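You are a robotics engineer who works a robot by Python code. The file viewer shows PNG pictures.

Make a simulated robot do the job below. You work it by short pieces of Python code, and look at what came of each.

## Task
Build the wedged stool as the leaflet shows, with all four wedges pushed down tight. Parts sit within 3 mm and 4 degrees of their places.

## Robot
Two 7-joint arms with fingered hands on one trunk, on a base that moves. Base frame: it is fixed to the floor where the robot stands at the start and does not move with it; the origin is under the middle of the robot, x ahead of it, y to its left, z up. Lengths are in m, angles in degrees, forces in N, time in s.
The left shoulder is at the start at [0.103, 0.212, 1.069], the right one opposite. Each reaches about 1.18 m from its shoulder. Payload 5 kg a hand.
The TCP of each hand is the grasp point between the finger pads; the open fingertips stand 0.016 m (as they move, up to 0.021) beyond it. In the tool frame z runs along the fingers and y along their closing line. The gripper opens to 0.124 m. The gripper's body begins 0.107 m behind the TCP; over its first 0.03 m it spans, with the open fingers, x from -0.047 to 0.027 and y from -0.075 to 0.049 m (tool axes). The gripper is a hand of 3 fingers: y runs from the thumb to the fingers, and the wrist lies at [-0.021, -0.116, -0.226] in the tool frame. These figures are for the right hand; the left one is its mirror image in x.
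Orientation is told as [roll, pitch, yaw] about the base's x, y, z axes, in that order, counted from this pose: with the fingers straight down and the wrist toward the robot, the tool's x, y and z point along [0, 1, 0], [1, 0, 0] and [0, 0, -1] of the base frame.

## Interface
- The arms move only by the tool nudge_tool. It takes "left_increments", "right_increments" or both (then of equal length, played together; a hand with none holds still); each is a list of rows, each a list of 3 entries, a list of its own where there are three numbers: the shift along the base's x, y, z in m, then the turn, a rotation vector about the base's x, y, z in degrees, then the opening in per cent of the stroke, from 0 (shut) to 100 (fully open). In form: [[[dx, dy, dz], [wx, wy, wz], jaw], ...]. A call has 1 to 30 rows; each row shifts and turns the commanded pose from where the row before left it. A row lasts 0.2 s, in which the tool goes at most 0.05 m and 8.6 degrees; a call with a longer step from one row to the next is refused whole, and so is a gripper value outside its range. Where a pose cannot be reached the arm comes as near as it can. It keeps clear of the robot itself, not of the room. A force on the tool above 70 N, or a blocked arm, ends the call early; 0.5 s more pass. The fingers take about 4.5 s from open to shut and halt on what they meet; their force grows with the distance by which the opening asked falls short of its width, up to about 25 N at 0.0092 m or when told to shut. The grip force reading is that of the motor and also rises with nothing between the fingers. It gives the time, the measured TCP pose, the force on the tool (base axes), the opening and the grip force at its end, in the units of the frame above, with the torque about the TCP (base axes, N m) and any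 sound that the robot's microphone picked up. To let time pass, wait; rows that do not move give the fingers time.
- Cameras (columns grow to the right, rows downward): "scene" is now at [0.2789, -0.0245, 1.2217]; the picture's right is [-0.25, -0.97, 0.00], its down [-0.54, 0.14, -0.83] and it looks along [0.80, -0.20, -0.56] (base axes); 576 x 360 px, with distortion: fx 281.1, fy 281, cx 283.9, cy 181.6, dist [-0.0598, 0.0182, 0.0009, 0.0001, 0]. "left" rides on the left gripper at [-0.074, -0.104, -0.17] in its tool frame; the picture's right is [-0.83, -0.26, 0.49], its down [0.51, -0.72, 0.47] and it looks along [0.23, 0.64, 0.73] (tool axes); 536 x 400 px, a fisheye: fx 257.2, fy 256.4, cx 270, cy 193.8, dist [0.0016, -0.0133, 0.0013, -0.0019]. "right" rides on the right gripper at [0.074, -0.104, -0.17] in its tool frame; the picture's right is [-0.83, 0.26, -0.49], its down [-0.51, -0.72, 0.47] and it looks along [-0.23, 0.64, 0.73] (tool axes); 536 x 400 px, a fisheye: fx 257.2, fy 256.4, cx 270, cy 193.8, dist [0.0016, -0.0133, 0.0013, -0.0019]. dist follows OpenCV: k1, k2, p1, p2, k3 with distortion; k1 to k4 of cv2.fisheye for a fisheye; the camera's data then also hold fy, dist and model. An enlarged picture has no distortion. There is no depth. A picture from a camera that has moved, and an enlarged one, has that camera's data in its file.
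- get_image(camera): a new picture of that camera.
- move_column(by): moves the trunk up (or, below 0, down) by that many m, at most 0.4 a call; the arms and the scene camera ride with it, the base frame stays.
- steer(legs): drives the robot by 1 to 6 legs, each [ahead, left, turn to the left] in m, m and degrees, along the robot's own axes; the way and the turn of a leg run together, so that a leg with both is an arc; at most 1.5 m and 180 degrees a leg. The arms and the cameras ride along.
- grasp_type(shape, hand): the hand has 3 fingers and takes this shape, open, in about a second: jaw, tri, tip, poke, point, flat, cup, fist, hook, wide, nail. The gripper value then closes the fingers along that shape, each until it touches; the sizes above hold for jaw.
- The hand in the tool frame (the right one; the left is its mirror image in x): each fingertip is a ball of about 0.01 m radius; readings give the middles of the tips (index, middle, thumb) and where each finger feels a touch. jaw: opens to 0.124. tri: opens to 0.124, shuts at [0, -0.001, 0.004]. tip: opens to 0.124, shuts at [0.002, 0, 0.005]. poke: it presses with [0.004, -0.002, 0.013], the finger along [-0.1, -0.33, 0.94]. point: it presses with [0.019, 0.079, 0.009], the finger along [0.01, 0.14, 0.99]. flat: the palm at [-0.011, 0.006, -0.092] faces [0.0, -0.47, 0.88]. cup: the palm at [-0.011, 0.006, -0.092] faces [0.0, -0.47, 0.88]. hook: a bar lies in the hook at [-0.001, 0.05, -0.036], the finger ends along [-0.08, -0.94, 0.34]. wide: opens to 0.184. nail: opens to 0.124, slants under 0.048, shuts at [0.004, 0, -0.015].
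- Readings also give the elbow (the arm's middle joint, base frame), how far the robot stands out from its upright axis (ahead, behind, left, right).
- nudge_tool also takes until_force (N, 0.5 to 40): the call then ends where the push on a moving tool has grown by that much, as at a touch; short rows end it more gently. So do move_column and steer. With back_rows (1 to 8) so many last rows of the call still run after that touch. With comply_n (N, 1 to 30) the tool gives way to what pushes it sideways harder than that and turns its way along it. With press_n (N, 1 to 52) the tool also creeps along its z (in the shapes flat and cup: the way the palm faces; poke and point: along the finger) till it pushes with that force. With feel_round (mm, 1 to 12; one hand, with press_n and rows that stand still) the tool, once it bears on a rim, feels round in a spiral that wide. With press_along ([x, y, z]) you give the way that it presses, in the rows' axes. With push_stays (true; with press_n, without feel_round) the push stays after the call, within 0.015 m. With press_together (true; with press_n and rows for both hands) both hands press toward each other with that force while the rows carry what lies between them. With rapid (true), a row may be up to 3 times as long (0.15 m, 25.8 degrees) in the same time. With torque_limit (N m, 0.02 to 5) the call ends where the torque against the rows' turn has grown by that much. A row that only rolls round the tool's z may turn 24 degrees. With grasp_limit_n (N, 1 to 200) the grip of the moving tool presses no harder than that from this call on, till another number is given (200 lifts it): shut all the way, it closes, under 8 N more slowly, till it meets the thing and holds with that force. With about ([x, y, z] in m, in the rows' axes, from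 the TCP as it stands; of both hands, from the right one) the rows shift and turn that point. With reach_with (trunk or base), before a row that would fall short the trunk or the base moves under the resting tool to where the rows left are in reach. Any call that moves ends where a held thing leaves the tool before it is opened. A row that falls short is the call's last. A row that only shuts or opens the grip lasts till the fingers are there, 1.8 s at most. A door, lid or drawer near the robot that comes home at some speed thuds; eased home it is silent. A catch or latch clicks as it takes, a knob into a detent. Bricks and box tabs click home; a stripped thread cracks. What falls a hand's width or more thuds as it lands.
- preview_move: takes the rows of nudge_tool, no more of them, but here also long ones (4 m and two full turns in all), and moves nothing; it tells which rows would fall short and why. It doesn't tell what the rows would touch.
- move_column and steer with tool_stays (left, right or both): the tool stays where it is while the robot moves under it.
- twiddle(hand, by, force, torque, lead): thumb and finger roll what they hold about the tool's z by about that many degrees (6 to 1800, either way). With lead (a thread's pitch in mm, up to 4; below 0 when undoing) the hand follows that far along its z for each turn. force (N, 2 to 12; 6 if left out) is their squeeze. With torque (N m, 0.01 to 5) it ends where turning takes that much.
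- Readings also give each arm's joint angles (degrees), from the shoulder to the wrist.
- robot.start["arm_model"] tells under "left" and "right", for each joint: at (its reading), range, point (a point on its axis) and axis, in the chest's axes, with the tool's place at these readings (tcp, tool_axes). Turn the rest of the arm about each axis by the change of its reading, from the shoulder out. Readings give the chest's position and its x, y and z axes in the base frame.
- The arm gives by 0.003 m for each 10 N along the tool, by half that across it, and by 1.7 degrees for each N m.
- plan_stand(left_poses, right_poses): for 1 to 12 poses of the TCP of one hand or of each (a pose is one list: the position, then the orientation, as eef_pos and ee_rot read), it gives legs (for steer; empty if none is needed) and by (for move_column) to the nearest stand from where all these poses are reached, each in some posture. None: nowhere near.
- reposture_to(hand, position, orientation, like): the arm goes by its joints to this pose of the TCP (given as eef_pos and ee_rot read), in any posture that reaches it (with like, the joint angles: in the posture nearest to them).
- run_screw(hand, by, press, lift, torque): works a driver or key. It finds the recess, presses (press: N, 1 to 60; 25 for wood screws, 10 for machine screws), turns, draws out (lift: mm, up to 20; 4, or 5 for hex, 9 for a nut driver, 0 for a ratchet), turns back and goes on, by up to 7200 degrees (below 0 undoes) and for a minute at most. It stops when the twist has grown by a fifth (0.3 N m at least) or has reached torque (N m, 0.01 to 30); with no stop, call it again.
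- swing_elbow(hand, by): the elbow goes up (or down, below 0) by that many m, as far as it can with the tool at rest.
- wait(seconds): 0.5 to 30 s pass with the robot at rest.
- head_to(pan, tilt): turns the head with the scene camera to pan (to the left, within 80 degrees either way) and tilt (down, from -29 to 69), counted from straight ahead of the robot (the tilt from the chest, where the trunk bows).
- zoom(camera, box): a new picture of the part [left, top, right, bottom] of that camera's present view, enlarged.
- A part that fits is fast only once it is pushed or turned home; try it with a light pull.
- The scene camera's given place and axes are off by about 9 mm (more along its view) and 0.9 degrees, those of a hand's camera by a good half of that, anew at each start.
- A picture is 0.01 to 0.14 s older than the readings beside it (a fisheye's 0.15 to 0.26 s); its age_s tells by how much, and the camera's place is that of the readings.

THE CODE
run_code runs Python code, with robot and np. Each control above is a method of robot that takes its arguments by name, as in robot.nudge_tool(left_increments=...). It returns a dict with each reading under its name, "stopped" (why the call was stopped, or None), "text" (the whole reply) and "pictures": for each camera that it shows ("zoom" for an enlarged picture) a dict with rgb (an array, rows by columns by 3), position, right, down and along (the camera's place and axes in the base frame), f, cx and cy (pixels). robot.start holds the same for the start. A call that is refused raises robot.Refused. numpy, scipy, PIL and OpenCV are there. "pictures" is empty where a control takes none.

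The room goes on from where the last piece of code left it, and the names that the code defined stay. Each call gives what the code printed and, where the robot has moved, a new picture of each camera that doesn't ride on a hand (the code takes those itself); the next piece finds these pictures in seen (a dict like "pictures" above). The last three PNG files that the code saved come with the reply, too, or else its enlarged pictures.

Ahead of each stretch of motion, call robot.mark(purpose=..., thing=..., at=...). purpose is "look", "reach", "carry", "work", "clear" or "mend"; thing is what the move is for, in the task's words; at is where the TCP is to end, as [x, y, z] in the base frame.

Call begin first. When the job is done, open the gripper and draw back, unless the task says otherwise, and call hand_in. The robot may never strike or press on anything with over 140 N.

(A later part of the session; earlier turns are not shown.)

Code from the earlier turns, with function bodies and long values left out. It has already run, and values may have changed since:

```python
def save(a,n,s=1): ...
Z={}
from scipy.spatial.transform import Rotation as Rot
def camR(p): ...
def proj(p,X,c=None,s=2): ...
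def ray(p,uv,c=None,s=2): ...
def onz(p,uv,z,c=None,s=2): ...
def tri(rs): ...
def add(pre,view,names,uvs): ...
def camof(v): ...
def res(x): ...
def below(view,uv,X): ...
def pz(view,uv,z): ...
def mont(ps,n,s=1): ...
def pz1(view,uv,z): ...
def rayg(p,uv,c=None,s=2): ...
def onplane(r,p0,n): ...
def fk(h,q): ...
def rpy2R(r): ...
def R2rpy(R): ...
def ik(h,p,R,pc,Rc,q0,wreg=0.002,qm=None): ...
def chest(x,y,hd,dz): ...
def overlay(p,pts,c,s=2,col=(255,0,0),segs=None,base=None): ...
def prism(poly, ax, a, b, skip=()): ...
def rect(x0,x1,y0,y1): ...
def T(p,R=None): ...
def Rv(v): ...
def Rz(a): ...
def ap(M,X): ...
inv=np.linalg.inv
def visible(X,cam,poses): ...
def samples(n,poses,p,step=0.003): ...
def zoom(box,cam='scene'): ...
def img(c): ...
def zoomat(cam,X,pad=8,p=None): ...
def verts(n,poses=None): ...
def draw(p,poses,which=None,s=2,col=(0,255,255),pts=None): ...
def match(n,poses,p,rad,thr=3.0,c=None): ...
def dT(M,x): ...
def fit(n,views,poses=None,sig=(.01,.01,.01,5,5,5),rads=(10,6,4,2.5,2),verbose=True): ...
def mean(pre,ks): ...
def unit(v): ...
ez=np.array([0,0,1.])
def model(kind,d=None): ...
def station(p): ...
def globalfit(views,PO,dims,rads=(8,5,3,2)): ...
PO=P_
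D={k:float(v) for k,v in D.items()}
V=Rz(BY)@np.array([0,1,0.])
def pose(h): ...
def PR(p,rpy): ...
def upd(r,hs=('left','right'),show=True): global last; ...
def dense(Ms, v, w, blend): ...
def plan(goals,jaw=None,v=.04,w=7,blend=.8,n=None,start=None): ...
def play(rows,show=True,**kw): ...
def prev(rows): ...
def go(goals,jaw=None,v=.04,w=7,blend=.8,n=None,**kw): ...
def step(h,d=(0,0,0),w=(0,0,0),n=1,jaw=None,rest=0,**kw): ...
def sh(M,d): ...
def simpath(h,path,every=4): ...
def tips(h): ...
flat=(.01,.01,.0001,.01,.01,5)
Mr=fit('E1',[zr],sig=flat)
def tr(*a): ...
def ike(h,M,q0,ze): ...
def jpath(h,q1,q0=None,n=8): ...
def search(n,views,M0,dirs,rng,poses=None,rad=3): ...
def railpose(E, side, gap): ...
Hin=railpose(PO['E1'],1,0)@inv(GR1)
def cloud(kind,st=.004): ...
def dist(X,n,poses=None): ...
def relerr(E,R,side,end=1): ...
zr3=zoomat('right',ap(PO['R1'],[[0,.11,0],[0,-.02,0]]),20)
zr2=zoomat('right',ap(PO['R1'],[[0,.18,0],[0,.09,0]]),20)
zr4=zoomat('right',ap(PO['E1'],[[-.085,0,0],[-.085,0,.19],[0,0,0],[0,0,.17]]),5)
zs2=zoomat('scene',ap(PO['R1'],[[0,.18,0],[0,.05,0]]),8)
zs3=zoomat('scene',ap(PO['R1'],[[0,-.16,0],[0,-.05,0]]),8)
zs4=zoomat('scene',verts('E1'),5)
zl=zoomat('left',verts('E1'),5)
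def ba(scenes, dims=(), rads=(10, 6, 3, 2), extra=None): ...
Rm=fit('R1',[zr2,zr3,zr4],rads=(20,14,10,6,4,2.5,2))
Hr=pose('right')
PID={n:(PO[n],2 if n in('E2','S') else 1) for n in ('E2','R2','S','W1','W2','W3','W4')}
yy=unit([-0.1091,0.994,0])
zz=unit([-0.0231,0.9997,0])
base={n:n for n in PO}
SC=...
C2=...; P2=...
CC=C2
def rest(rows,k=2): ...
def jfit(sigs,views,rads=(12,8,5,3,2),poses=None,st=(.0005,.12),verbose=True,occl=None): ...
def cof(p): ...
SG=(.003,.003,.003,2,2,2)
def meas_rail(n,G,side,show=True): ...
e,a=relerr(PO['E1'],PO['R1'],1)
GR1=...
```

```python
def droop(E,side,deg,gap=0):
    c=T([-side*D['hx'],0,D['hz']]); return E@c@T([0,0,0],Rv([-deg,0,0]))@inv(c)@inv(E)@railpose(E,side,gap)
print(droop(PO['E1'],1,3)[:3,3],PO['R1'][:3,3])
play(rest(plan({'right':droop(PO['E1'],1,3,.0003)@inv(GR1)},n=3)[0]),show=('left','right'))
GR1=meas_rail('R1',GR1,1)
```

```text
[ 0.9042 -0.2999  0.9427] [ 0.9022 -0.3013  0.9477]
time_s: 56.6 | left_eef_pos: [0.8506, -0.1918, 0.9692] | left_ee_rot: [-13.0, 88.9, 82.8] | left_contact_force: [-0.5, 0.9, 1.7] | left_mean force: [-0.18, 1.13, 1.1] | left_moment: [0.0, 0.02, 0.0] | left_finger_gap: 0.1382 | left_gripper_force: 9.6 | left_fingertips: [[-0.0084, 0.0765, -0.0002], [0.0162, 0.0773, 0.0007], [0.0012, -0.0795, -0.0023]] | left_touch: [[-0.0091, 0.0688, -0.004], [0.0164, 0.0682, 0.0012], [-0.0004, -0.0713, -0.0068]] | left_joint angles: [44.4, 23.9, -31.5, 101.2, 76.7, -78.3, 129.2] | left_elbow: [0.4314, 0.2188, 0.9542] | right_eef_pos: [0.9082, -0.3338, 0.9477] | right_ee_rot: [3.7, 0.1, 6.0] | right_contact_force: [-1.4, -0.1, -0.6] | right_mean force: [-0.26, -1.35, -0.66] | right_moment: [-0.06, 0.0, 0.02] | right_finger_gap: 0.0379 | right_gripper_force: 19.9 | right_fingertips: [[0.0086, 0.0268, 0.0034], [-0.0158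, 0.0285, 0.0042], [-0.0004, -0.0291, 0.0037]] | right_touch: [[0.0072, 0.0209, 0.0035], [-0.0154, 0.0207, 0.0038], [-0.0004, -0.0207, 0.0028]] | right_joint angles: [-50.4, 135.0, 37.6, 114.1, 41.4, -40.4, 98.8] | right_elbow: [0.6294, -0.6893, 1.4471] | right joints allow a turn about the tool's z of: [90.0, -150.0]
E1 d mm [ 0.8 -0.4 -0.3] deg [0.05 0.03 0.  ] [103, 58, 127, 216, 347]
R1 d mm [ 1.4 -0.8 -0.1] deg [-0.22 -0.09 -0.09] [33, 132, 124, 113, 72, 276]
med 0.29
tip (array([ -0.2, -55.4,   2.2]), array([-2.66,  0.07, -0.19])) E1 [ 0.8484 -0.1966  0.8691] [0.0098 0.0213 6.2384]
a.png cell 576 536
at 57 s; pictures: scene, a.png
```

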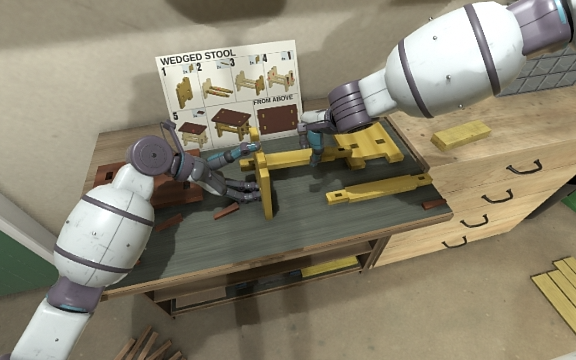

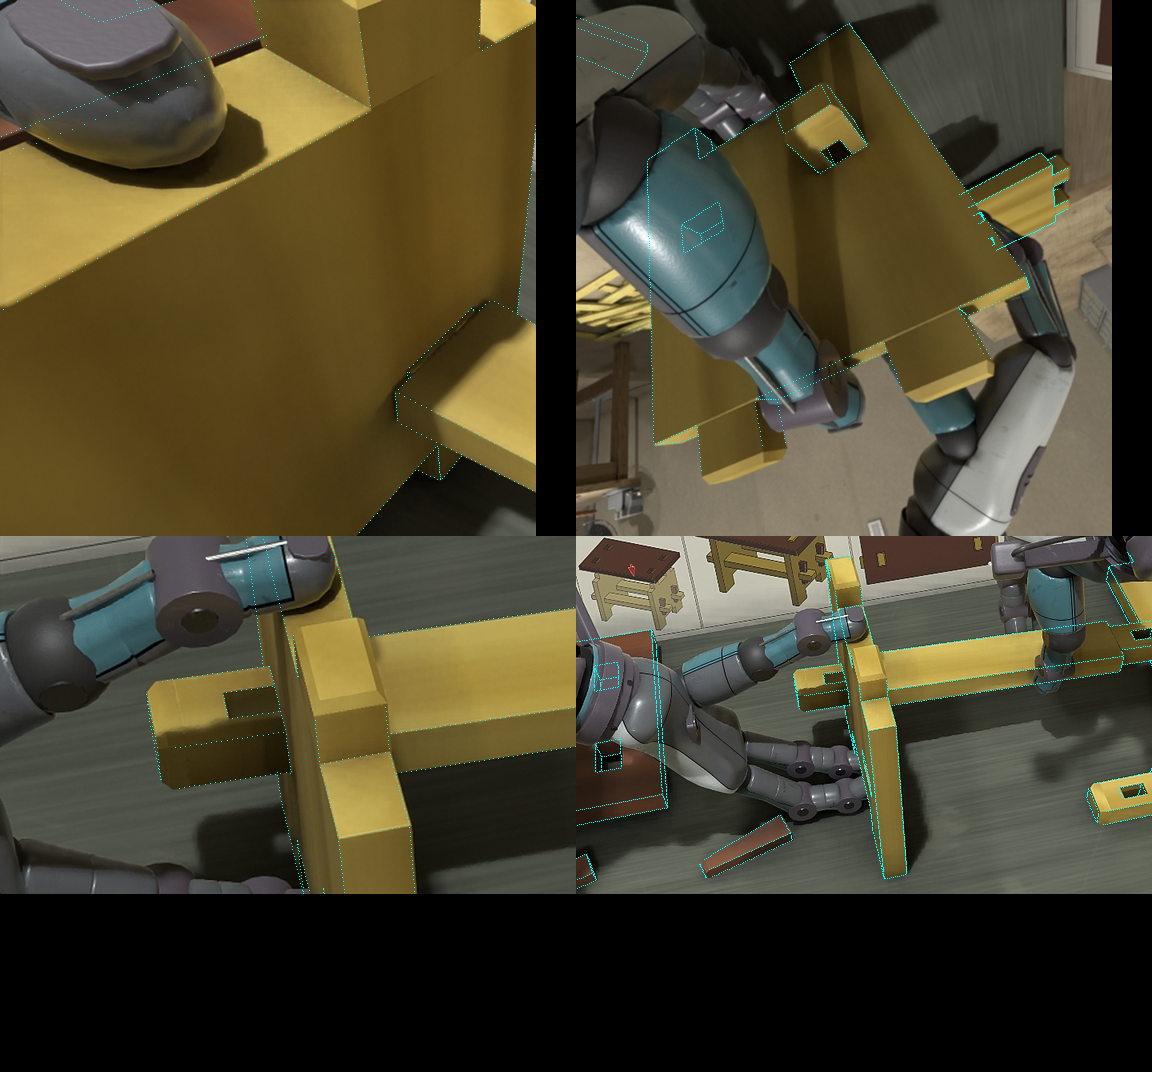

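```python
rows,_=plan({'right':droop(PO['E1'],1,4.2,.0005)@inv(GR1),'left':sh(pose('left'),[0,0,-.0015])},n=2)
play(rest(rows,1),show=('left','right'))
robot.mark(purpose='clear',thing='first rail',at=[float(x) for x in pose('right')[:3,3]+[0,0,.04]])
step('right',jaw=52,rest=1,show=('left','right'))
PO['R1']=droop(PO['E1'],1,4.2,.001)
_=meas_rail('R1',None,1)
```

```text
time_s: 57.4 | left_eef_pos: [0.851, -0.1918, 0.9689] | left_ee_rot: [-12.9, 88.5, 82.9] | left_contact_force: [-1.8, 0.4, 5.9] | left_moment: [0.19, 0.03, 0.06] | left_finger_gap: 0.1382 | left_gripper_force: 9.7 | left_fingertips: [[-0.0084, 0.0765, -0.0002], [0.0162, 0.0773, 0.0007], [0.0012, -0.0795, -0.0023]] | left_touch: [[-0.0085, 0.069, -0.0044], [0.0156, 0.068, 0.0012], [-0.0002, -0.0706, -0.0065]] | left_joint angles: [44.5, 23.8, -31.6, 101.0, 76.6, -78.4, 129.2] | left_elbow: [0.4293, 0.2188, 0.9554] | right_eef_pos: [0.91, -0.3344, 0.946] | right_ee_rot: [5.3, 0.1, 6.3] | right_contact_force: [1.5, -3.7, 2.9] | right_moment: [-0.12, 0.0, 0.0] | right_finger_gap: 0.0379 | right_gripper_force: 20.3 | right_fingertips: [[0.0086, 0.0268, 0.0034], [-0.0158, 0.0285, 0.0042], [-0.0004, -0.0291, 0.0037]] | right_touch: [[0.008, 0.0216, 0.0048], [-0.0158, 0.021, 0.0035], [-0.0004, -0.022, 0.0031]] | right_joint angles: [-51.0, 134.3, 37.8, 113.7, 40.9, -38.8, 98.9] | right_elbow: [0.6286, -0.6951, 1.4441] | left joints allow a turn about the tool's z of: [80.0, -70.0] | right joints allow a turn about the tool's z of: [90.0, -150.0]
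time_s: 60.2 | left_eef_pos: [0.8511, -0.1916, 0.9688] | left_ee_rot: [-13.8, 88.6, 82.2] | left_contact_force: [-1.8, 1.4, 5.0] | left_mean force: [-1.72, 0.52, 4.82] | left_moment: [0.15, -0.03, 0.02] | left_finger_gap: 0.1382 | left_gripper_force: 10.1 | left_fingertips: [[-0.0084, 0.0765, -0.0002], [0.0162, 0.0773, 0.0007], [0.0012, -0.0795, -0.0023]] | left_touch: [[-0.009, 0.0693, -0.0044], [0.0158, 0.0686, 0.001], [-0.0002, -0.0713, -0.0069]] | left_joint angles: [44.5, 23.8, -31.5, 101.0, 76.7, -78.4, 129.2] | left_elbow: [0.4295, 0.216, 0.9547] | right_eef_pos: [0.9105, -0.3344, 0.9464] | right_ee_rot: [5.5, 0.1, 6.4] | right_contact_force: [-0.5, 0.0, 0.2] | right_mean force: [-0.02, -0.23, 0.39] | right_moment: [0.04, -0.03, -0.04] | right_finger_gap: 0.062 | right_gripper_force: 0.1 | right_fingertips: [[0.0081, 0.0408, 0.0044], [-0.0161, 0.0423, 0.0049], [-0.0005, -0.0432, 0.0024]] | right_joint angles: [-50.9, 134.1, 37.8, 113.6, 40.9, -38.5, 98.7] | right_elbow: [0.6281, -0.6918, 1.4435] | right joints allow a turn about the tool's z of: [90.0, -150.0]
E1 d mm [-0.5  0.9  0.8] deg [0.08 0.02 0.18] [106, 55, 122, 219, 346]
R1 d mm [-0.2  0.8  2.2] deg [-0.78 -0.11  0.07] [41, 145, 124, 112, 71, 276]
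med 0.26
tip (array([ -0.2, -55.2,   2.7]), array([-3.33,  0.03, -0.11])) E1 [ 0.8479 -0.1956  0.8699] [0.0896 0.0351 6.4208]
a.png cell 576 536
at 60 s; pictures: scene, a.png
```

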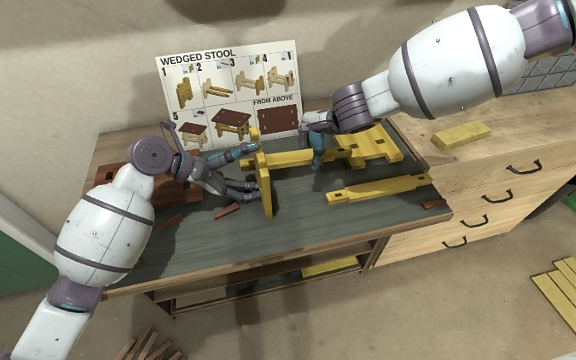

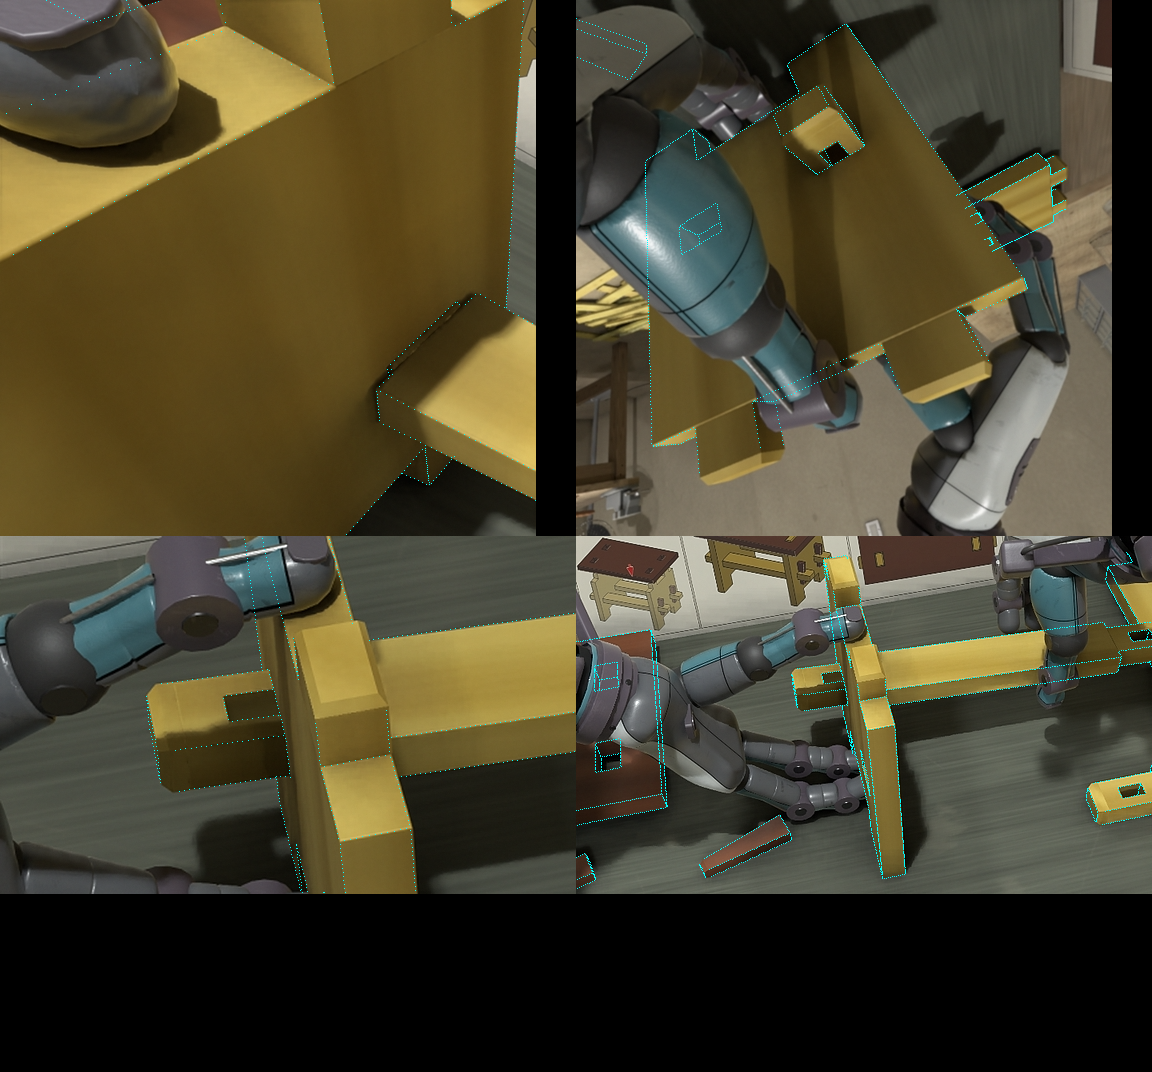

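```python
RO=0.028; gr=ap(PO['R2'],[0,-RO,0])
robot.mark(purpose='reach',thing='second rail',at=[float(gr[0]),float(gr[1]),0.886])
PR2=PR([gr[0],gr[1],0.915],[0,0,5.9]); H0=pose('right')
play(rest(plan({'right':[sh(H0,[0,-.005,.05]),sh(PR2,[.003,.01,.065]),PR2]})[0],2))
zs_=zoomat('scene',verts('R2'),14); zr=zoomat('right',ap(PO['R2'],[[0,.16,0],[0,-.03,0]]),20)
PO.update(jfit({'R2':flat},[zs_,zr]))
save(draw(zs_,PO,pts=tips('right')),'b.png');save(draw(img('right'),PO,pts=tips('right')),'c.png')
```

```text
time_s: 63.3 | right_eef_pos: [0.817, -0.5459, 0.9136] | right_ee_rot: [-0.2, 0.1, 5.7] | right_contact_force: [0.8, 0.5, -0.7] | right_mean force: [0.24, 0.23, -0.03] | right_moment: [0.03, 0.04, 0.02] | right_finger_gap: 0.0621 | right_gripper_force: 0.1 | right_fingertips: [[0.0081, 0.0408, 0.0044], [-0.0161, 0.0423, 0.0049], [-0.0005, -0.0432, 0.0024]] | right_joint angles: [-36.7, 108.2, 19.1, 121.1, 33.6, -36.4, 80.2] | right_elbow: [0.4559, -0.8356, 1.4031] | right joints allow a turn about the tool's z of: [120.0, -360.0]
R2 d mm [-0.1  0.   0. ] deg [ 0.   -0.   -0.01] [367, 239]
med 0.2
at 63 s; pictures: scene, b.png, c.png
```

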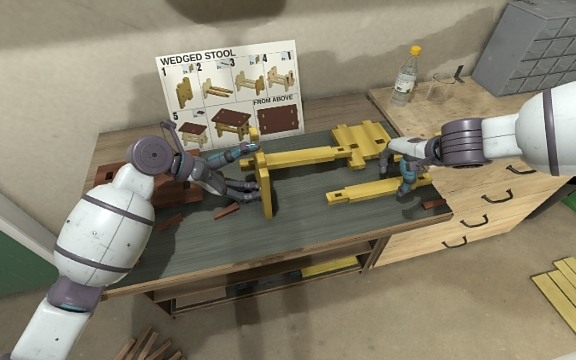

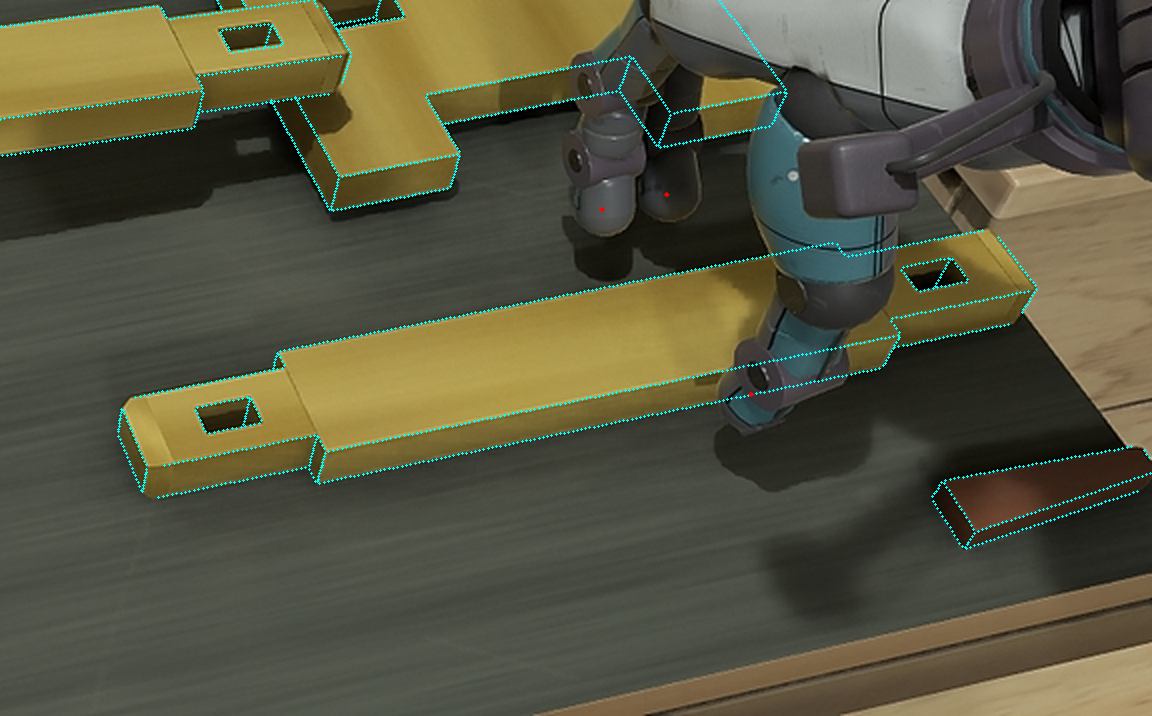

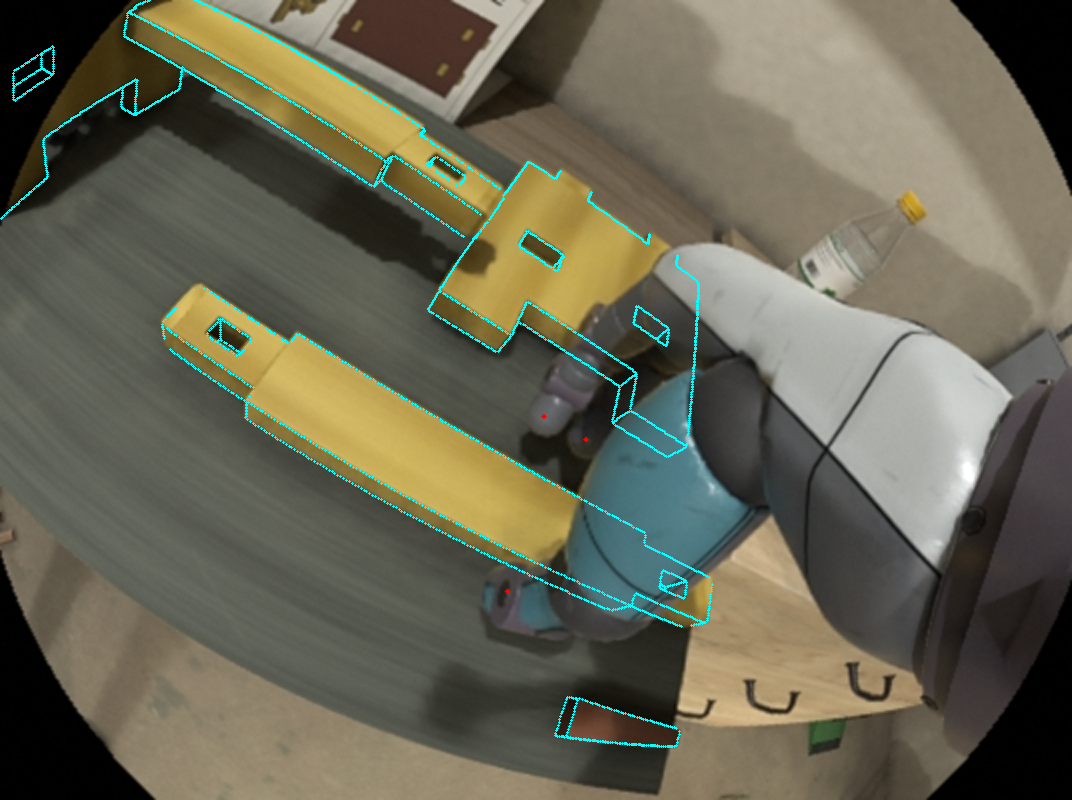

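```python
gr=ap(PO['R2'],[0,-RO,0])
rows,_=plan({'right':PR([gr[0],gr[1],0.8865],[0,0,5.9])},jaw={'right':45},v=.02)
rows['right']+=[[[0,0,0],[0,0,0],20.]]
play(rows,grasp_limit_n=20)
GR2=inv(pose('right'))@PO['R2']; GR2[1,3]=-.0003; print(GR2)
Hpre=railpose(PO['E1'],-1,D['tn']+.009)@inv(GR2); Hin=railpose(PO['E1'],-1,0)@inv(GR2); H0=pose('right')
robot.mark(purpose='carry',thing='second rail',at=[float(x) for x in Hin[:3,3]])
play(rest(plan({'right':[sh(H0,[0,.005,.04]),sh(Hpre,-V*.06),Hpre]})[0],2))
GR2=meas_rail('R2',GR2,-1)
```

```text
time_s: 65.7 | right_eef_pos: [0.8244, -0.5516, 0.8864] | right_ee_rot: [-0.2, 0.1, 5.7] | right_contact_force: [0.7, 0.8, 0.3] | right_moment: [-0.04, -0.03, 0.01] | right_finger_gap: 0.0373 | right_gripper_force: 19.7 | right_fingertips: [[0.0094, 0.0286, 0.0053], [-0.0153, 0.0287, 0.0055], [0.0005, -0.0295, 0.0026]] | right_touch: [[0.0076, 0.0204, 0.0055], [-0.0157, 0.0213, 0.005], [0.0011, -0.0211, 0.003]] | right_joint angles: [-42.8, 109.6, 21.9, 118.3, 29.6, -34.5, 83.9] | right_elbow: [0.4692, -0.8306, 1.3938] | right joints allow a turn about the tool's z of: [120.0, -360.0]
[[ 0.0034  1.     -0.0035  0.0309]
 [ 1.     -0.0035 -0.0018 -0.0003]
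 [-0.0018 -0.0035 -1.      0.0074]
 [ 0.      0.      0.      1.    ]]
time_s: 67.8 | right_eef_pos: [0.8248, -0.4039, 0.9571] | right_ee_rot: [0.2, -0.3, 6.5] | right_contact_force: [0.2, 0.7, -0.5] | right_mean force: [0.15, 0.04, -0.52] | right_moment: [0.0, -0.04, 0.01] | right_finger_gap: 0.0371 | right_gripper_force: 19.5 | right_fingertips: [[0.0083, 0.0273, 0.0046], [-0.0153, 0.0287, 0.0055], [0.0009, -0.0287, 0.0032]] | right_touch: [[0.0078, 0.0206, 0.005], [-0.0164, 0.0213, 0.0048], [0.0008, -0.0203, 0.0028]] | right_joint angles: [-44.3, 123.2, 31.8, 126.7, 35.1, -46.9, 95.1] | right_elbow: [0.5597, -0.7606, 1.4424] | right joints allow a turn about the tool's z of: [100.0, -360.0]
E1 d mm [-0.7 -0.5  0.4] deg [-0.12 -0.06 -0.19] [169, 38, 196, 214, 346]
R2 d mm [-1.  -0.6  0.1] deg [0.1  1.45 0.25] [130, 183, 169, 133, 234]
med 0.29
tip (array([3.3, 7.9, 2.5]), array([-0.7 , -1.04,  0.72])) E1 [ 0.8472 -0.1962  0.8703] [-0.0287 -0.0187  6.2277]
a.png cell 576 536
at 68 s; pictures: scene, a.png
```

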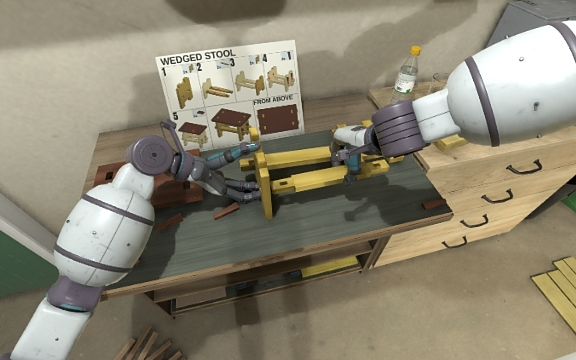

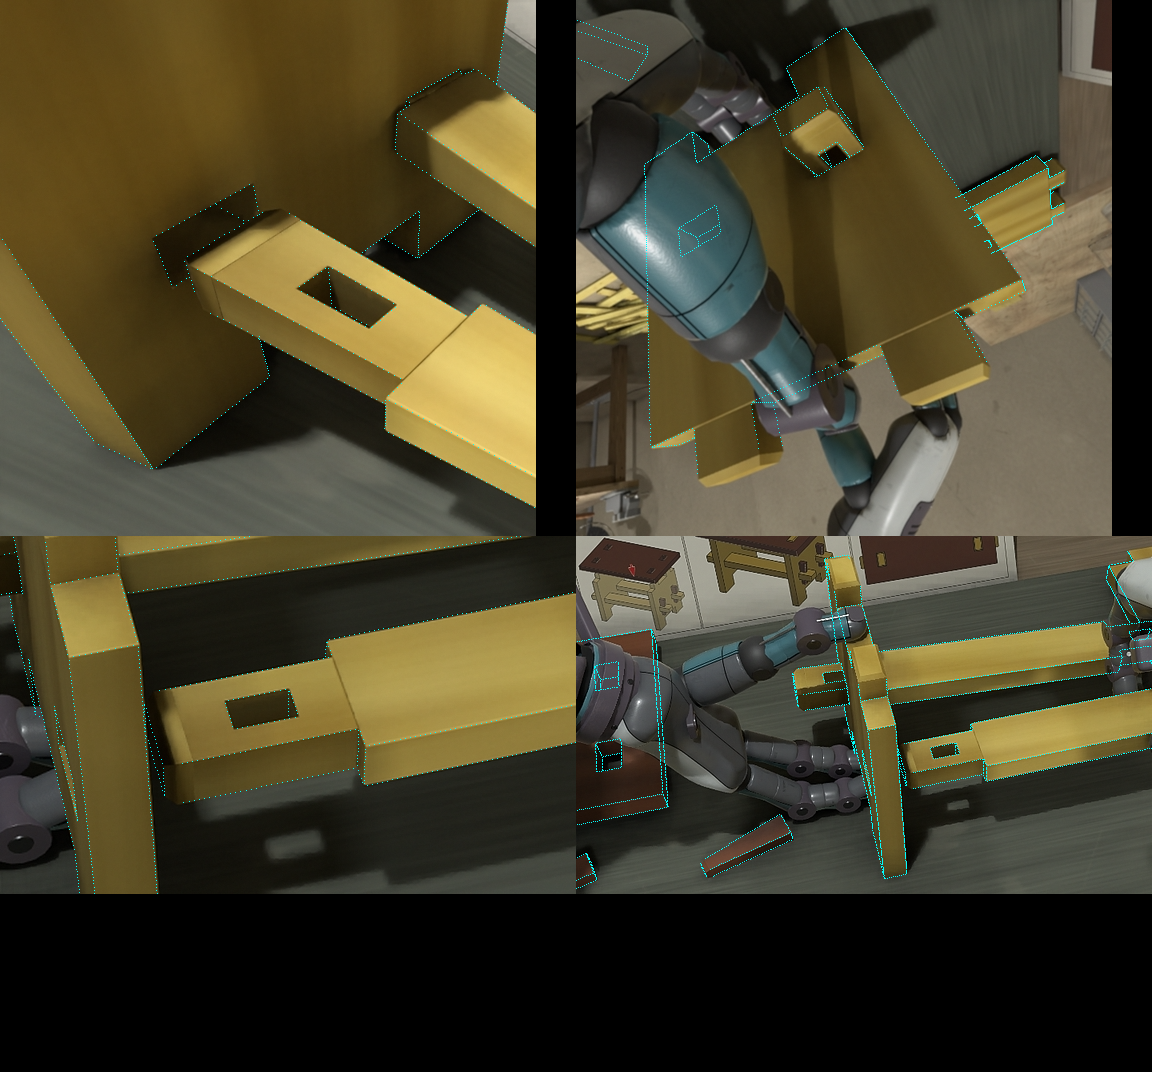

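```python
Ht=railpose(PO['E1'],-1,D['tn']+.003)@inv(GR2); print(Ht[:3,3],R2rpy(Ht[:3,:3]))
play(rest(plan({'right':Ht},n=2)[0]))
GR2=meas_rail('R2',GR2,-1)
e,a=relerr(PO['E1'],PO['R2'],-1)
if abs(e[0])<1.6 and abs(e[2])<1.6:
    robot.mark(purpose='work',thing='second rail',at=[float(x) for x in Hin[:3,3]])
    go({'right':[railpose(PO['E1'],-1,D['tn']-.001)@inv(GR2),railpose(PO['E1'],-1,-.001)@inv(GR2)]},v=.005,blend=.3,until_force=4)
    GR2=meas_rail('R2',GR2,-1)
```

```text
[ 0.8251 -0.3989  0.957 ] [-0.4966 -1.3444  5.7907]
time_s: 68.7 | right_eef_pos: [0.8268, -0.4005, 0.9572] | right_ee_rot: [-0.6, -0.9, 5.7] | right_contact_force: [0.2, 0.4, -1.0] | right_mean force: [-0.07, -0.4, -0.94] | right_moment: [0.0, 0.02, 0.01] | right_finger_gap: 0.0372 | right_gripper_force: 19.7 | right_fingertips: [[0.0083, 0.0273, 0.0046], [-0.0153, 0.0278, 0.0031], [-0.0004, -0.0291, 0.0031]] | right_touch: [[0.0077, 0.0199, 0.0044], [-0.0148, 0.0208, 0.0045], [-0.0006, -0.0223, 0.003]] | right_joint angles: [-45.3, 123.9, 32.6, 127.1, 33.8, -49.0, 97.0] | right_elbow: [0.5656, -0.7575, 1.4417] | right joints allow a turn about the tool's z of: [100.0, -360.0]
E1 d mm [-0.   0.3  0.1] deg [ 0.18  0.07 -0.19] [127, 31, 185, 212, 329]
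R2 d mm [-0.8  0.7 -0.9] deg [-0.4  -0.4   0.36] [125, 186, 160, 129, 222]
med 0.31
tip (array([-0.1,  4.2, -2.3]), array([ 0.73, -0.04,  0.45])) E1 [ 0.8472 -0.1959  0.8703] [0.1578 0.0433 6.0365]
a.png cell 576 536
at 69 s; pictures: scene, a.png
```

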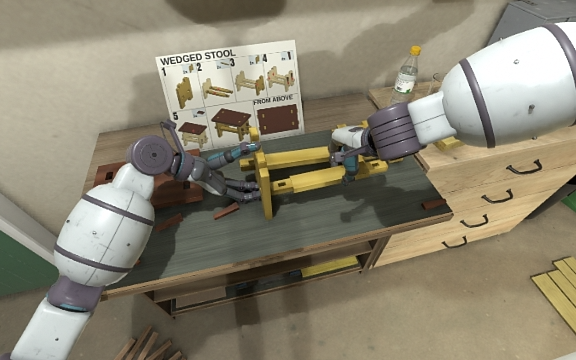

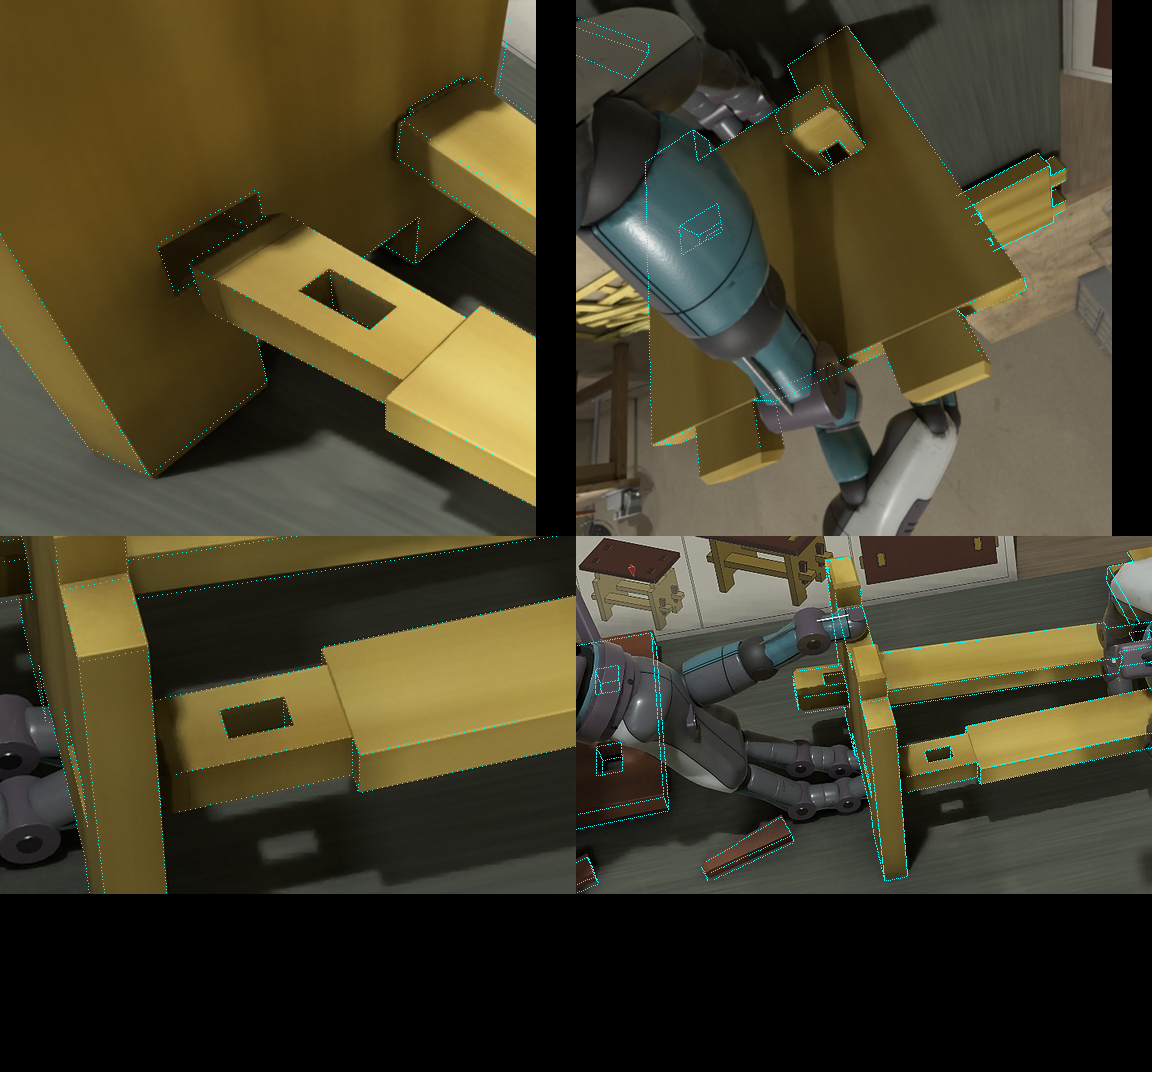

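```python
robot.mark(purpose='work',thing='second rail',at=[float(x) for x in Hin[:3,3]])
H0=pose('right'); Ha=railpose(PO['E1'],-1,D['tn']+.002)@inv(GR2); Hb=railpose(PO['E1'],-1,-.001)@inv(GR2)
rows,_=plan({'right':Ha},n=2); rows['right']+=plan({'right':Hb},v=.005,start={'right':Ha})[0]['right']
play(rows,until_force=4,show=('left','right'))
GR2=meas_rail('R2',GR2,-1)
```

```text
time_s: 70.6 | left_eef_pos: [0.8518, -0.1909, 0.9686] | left_ee_rot: [-17.1, 88.6, 78.8] | left_contact_force: [0.4, 0.7, 1.9] | left_moment: [0.13, -0.07, -0.05] | left_finger_gap: 0.1379 | left_gripper_force: 9.6 | left_fingertips: [[-0.0093, 0.0766, -0.0009], [0.0162, 0.0769, 0.0014], [-0.0012, -0.0799, -0.0018]] | left_touch: [[-0.0083, 0.0688, -0.0048], [0.0163, 0.0701, 0.0013], [-0.0011, -0.0714, -0.0056]] | left_joint angles: [44.6, 24.0, -31.5, 101.1, 76.7, -78.5, 129.1] | left_elbow: [0.4326, 0.2199, 0.9539] | right_eef_pos: [0.8241, -0.3877, 0.9569] | right_ee_rot: [0.2, -1.2, 5.5] | right_contact_force: [0.5, -0.3, -1.1] | right_moment: [-0.05, -0.03, 0.04] | right_finger_gap: 0.0366 | right_gripper_force: 20.4 | right_fingertips: [[0.0083, 0.0273, 0.0046], [-0.0153, 0.0278, 0.0031], [-0.0004, -0.0291, 0.0031]] | right_touch: [[0.0094, 0.0197, 0.0045], [-0.0148, 0.0211, 0.0037], [0.0001, -0.0224, 0.0034]] | right_joint angles: [-46.2, 124.6, 33.8, 127.7, 33.3, -49.9, 98.9] | right_elbow: [0.5696, -0.7543, 1.4417] | right joints allow a turn about the tool's z of: [100.0, -360.0] | stopped in row 7 (right hand): the force on the tool changed by as much as was asked; the commanded pose now lies on the row's line, as far along as the tool got
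STOPPED stopped in row 7 (right hand): the force on the tool changed by as much as was asked; the commanded pose now lies on the row's line, as far along as the tool got
E1 d mm [ 1.6 -1.  -0. ] deg [ 0.7  -0.16  0.87] [70, 18, 47, 146, 132]
R2 d mm [ 0.1 -0.3  0.7] deg [-0.6  -0.46  0.09] [109, 182, 141, 131, 207]
med 0.27
tip (array([  1.9, -11.5,  -0.9]), array([ 1.26,  0.43, -0.5 ])) E1 [ 0.8488 -0.197   0.8703] [ 0.8495 -0.1492  6.9078]
a.png cell 576 536
at 71 s; pictures: scene, a.png
```

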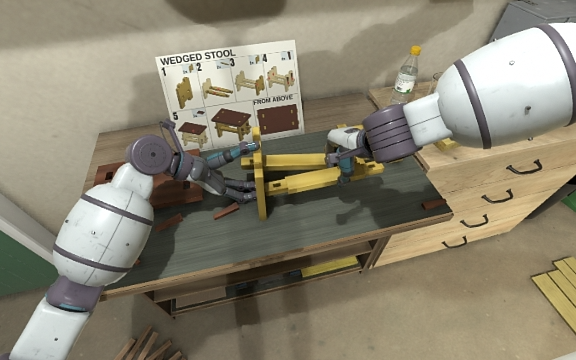

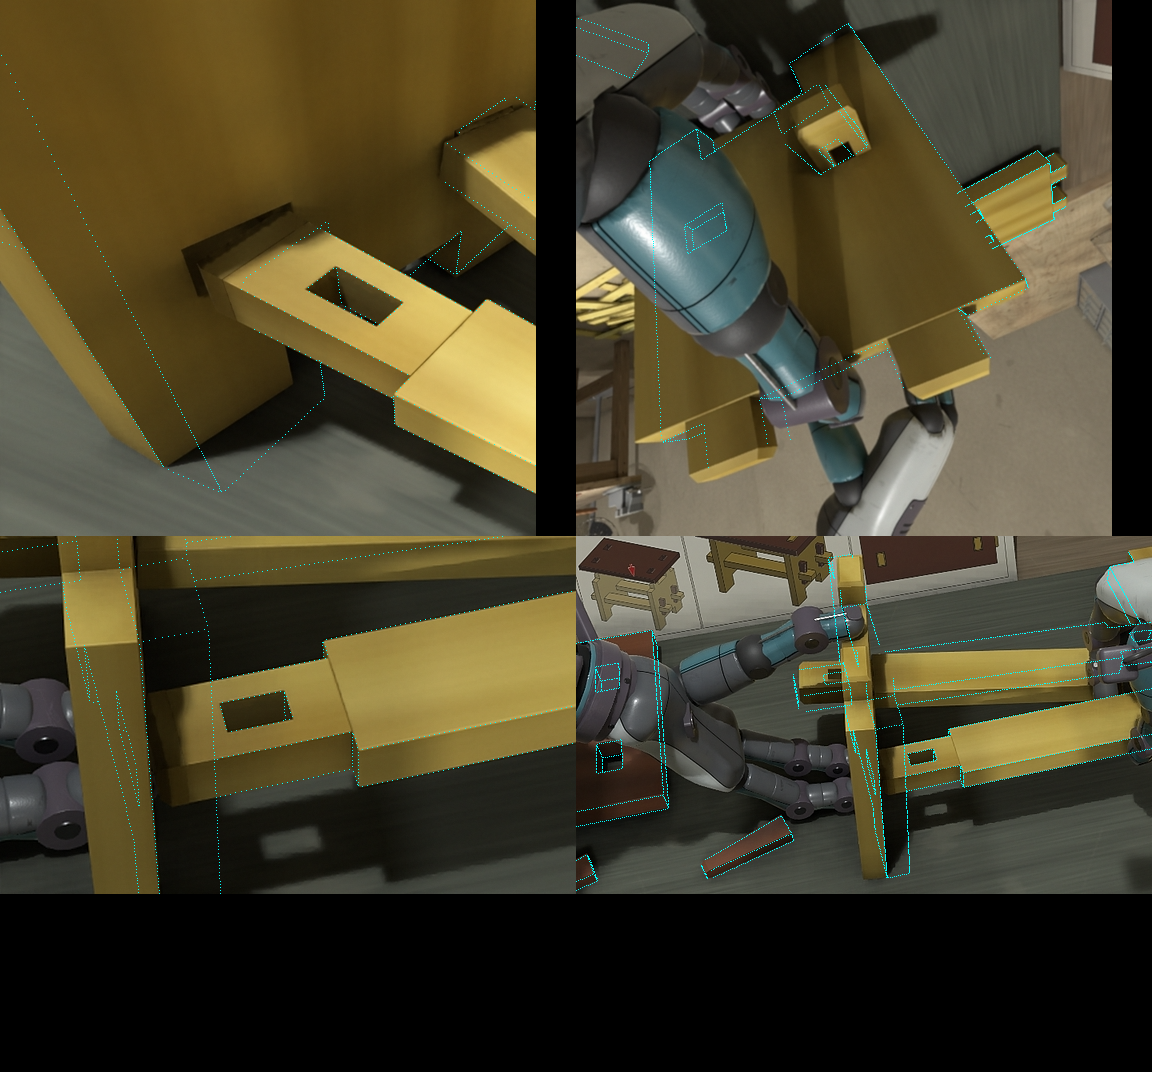

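```python
Eold=T([0.8472,-0.1959,0.8703],Rz(186.1)); A1=inv(Eold)@PO['R1']
zl=zoomat('left',verts('E1'),8); zs_=zoomat('scene',np.r_[verts('E1'),verts('R1')],5); zs4=zoomat('scene',verts('E1'),5)
PO['E1']=search('E1',[zs4,zl],Eold,[[1,0,0,0,0,0],[0,1,0,0,0,0],[0,0,0,0,0,1]],[[-.002,0,.002],np.arange(0,.011,.002),np.radians(np.arange(-11,-3.9,1))],rad=4)
PO['R1']=PO['E1']@A1
zr=zoomat('right',ap(PO['R1'],[[0,.11,0],[0,-.05,0]]),15)
PO.update(jfit({'E1':SG,'R1':SG},[zl,zs_,zs4,zr]))
GR2=meas_rail('R2',GR2,-1); print(relerr(PO['E1'],PO['R1'],1))
save(draw(img('right'),PO,pts=tips('right')),'b.png'); save(draw(zs_,PO),'c.png')
```

```text
[(622, array([ 0.    ,  0.002 , -0.1396])), (615, array([ 0.002 ,  0.004 , -0.1222]))]
E1 d mm [ 1.3  1.6 -0.2] deg [ 0.74 -0.06  0.47] [210, 359, 359, 60]
R1 d mm [ 1.3  1.  -1.6] deg [ 0.84 -0.1   0.31] [61, 257, 246, 166]
med 0.22
E1 d mm [-0. -0.  0.] deg [-0.07  0.02 -0.12] [157, 35, 183, 206, 357]
R2 d mm [-0.1 -0.2 -0.1] deg [-0.07 -0.03 -0.01] [120, 184, 166, 130, 232]
med 0.3
tip (array([ 1.5,  0.4, -1. ]), array([1.11, 0.62, 7.94])) E1 [ 0.8484 -0.1924  0.8701] [ 0.6654 -0.0336 -1.5463]
a.png cell 576 536
(array([ -0.2, -55.5,   2.7]), array([-3.59,  0.05,  0.17]))
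at 71 s; pictures: a.png, b.png, c.png
```

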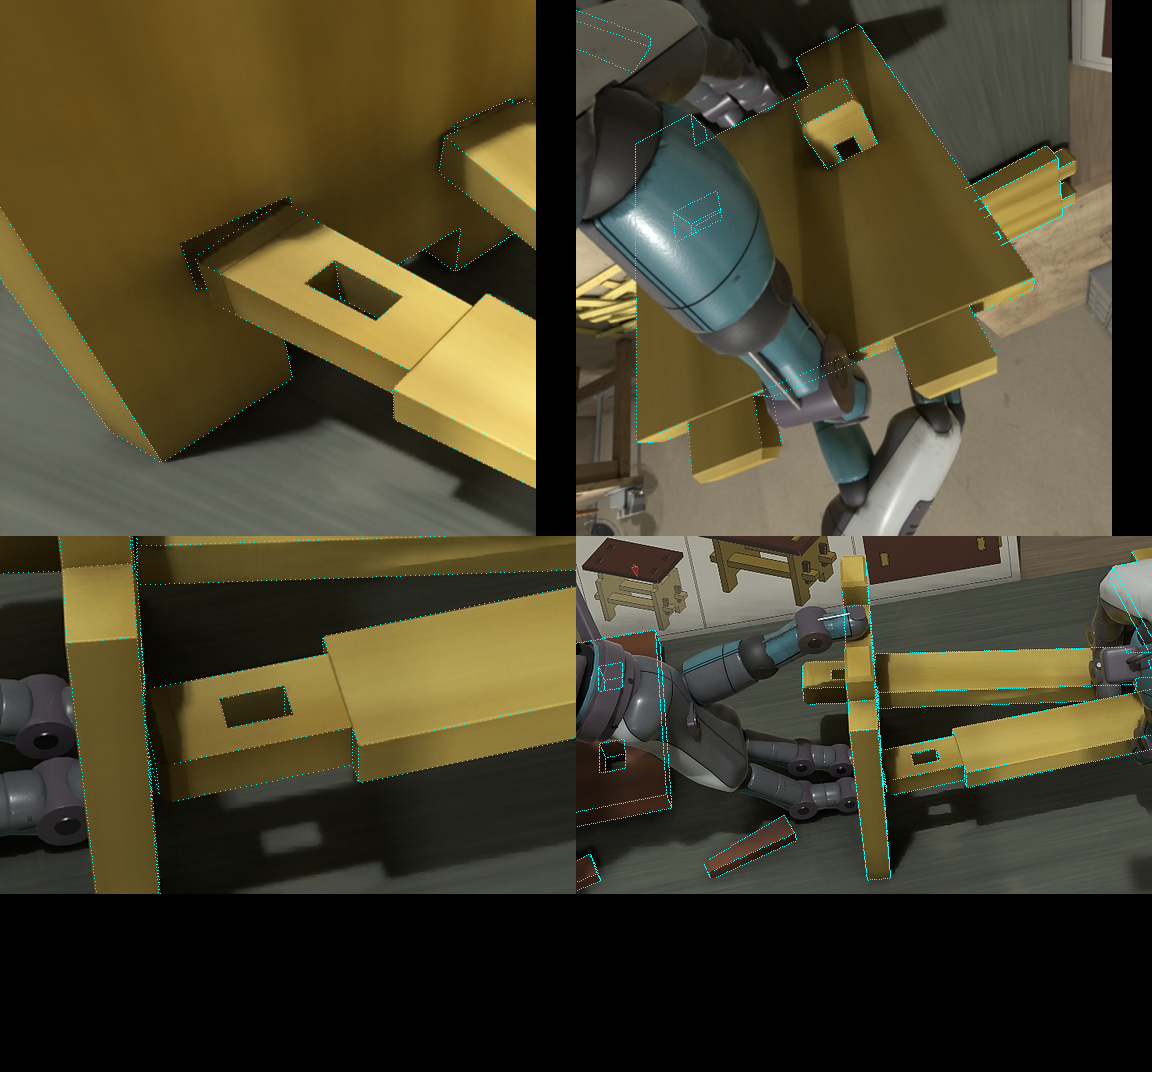

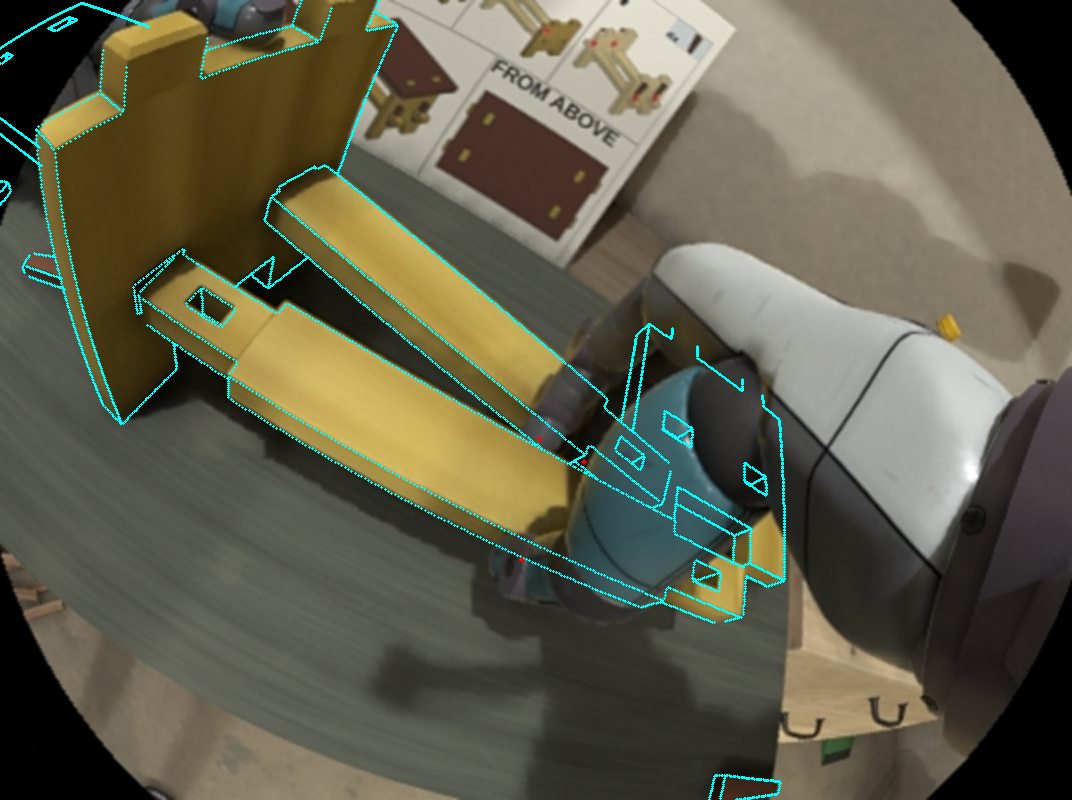

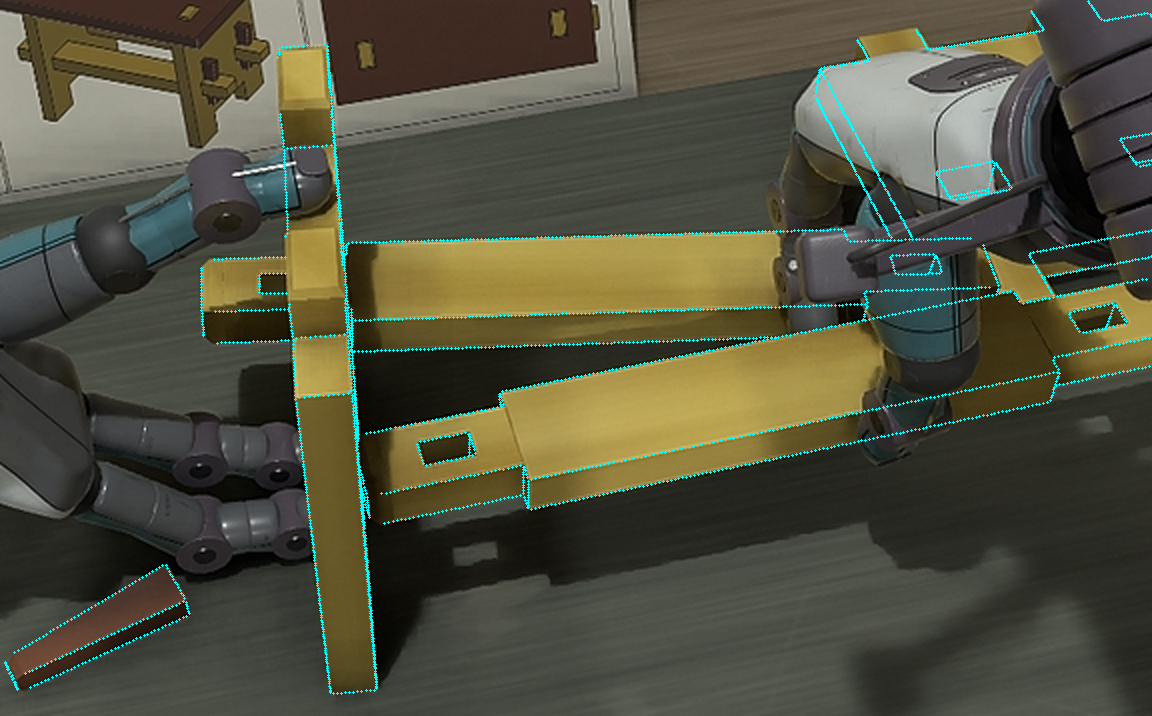

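```python
robot.mark(purpose='mend',thing='second rail',at=[float(x) for x in (railpose(PO['E1'],-1,0)@inv(GR2))[:3,3]])
H0=pose('right'); Ha=railpose(PO['E1'],-1,D['tn']+.005)@inv(GR2)
play(rest(plan({'right':[sh(H0,-V*.002),Ha],'left':sh(pose('left'),[0,0,-.0025])},n=5,blend=.1)[0],3),show=('left','right'))
print(Ha[:3,3],R2rpy(Ha[:3,:3]))
GR2=meas_rail('R2',GR2,-1)
```

```text
time_s: 72.4 | left_eef_pos: [0.8522, -0.189, 0.9692] | left_ee_rot: [-12.6, 88.7, 83.2] | left_contact_force: [0.1, 0.3, 7.2] | left_mean force: [0.44, 0.5, 6.85] | left_moment: [0.07, 0.06, -0.04] | left_finger_gap: 0.1379 | left_gripper_force: 9.9 | left_fingertips: [[-0.0091, 0.0762, 0.0007], [0.015, 0.0768, 0.0008], [0.0003, -0.0804, -0.0016]] | left_touch: [[-0.0087, 0.0684, -0.0045], [0.0157, 0.0676, 0.0002], [0.0, -0.0711, -0.007]] | left_joint angles: [44.5, 23.9, -31.4, 100.9, 76.9, -78.5, 129.0] | left_elbow: [0.4274, 0.2212, 0.9559] | right_eef_pos: [0.799, -0.3931, 0.9523] | right_ee_rot: [1.2, -0.3, -2.4] | right_contact_force: [0.3, -0.8, -1.0] | right_mean force: [0.17, -0.26, -0.82] | right_moment: [-0.05, -0.03, 0.01] | right_finger_gap: 0.0366 | right_gripper_force: 20.1 | right_fingertips: [[0.0083, 0.0273, 0.0046], [-0.0153, 0.0278, 0.0031], [-0.0004, -0.0291, 0.0031]] | right_touch: [[0.0086, 0.0199, 0.0054], [-0.015, 0.0205, 0.0037], [0.001, -0.0221, 0.0028]] | right_joint angles: [-47.7, 123.4, 34.8, 130.8, 33.2, -56.8, 105.8] | right_elbow: [0.5681, -0.7606, 1.4295] | left joints allow a turn about the tool's z of: [80.0, -70.0] | right joints allow a turn about the tool's z of: [90.0, -360.0]
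[ 0.7996 -0.3938  0.9541] [ 1.3457 -0.5529 -2.4508]
E1 d mm [-0.5 -0.2 -0.1] deg [-0.31 -0.01  0.02] [168, 35, 194, 210, 368]
R2 d mm [ 0.5 -1.4 -0.9] deg [-0.02 -0.07  0.19] [121, 189, 181, 124, 245]
med 0.33
tip (array([ 0.3,  5.9, -3.1]), array([-0.15, -0.2 ,  0.21])) E1 [ 0.8479 -0.1926  0.87  ] [ 0.3592 -0.0434 -1.5271]
a.png cell 576 536
at 72 s; pictures: scene, a.png
```

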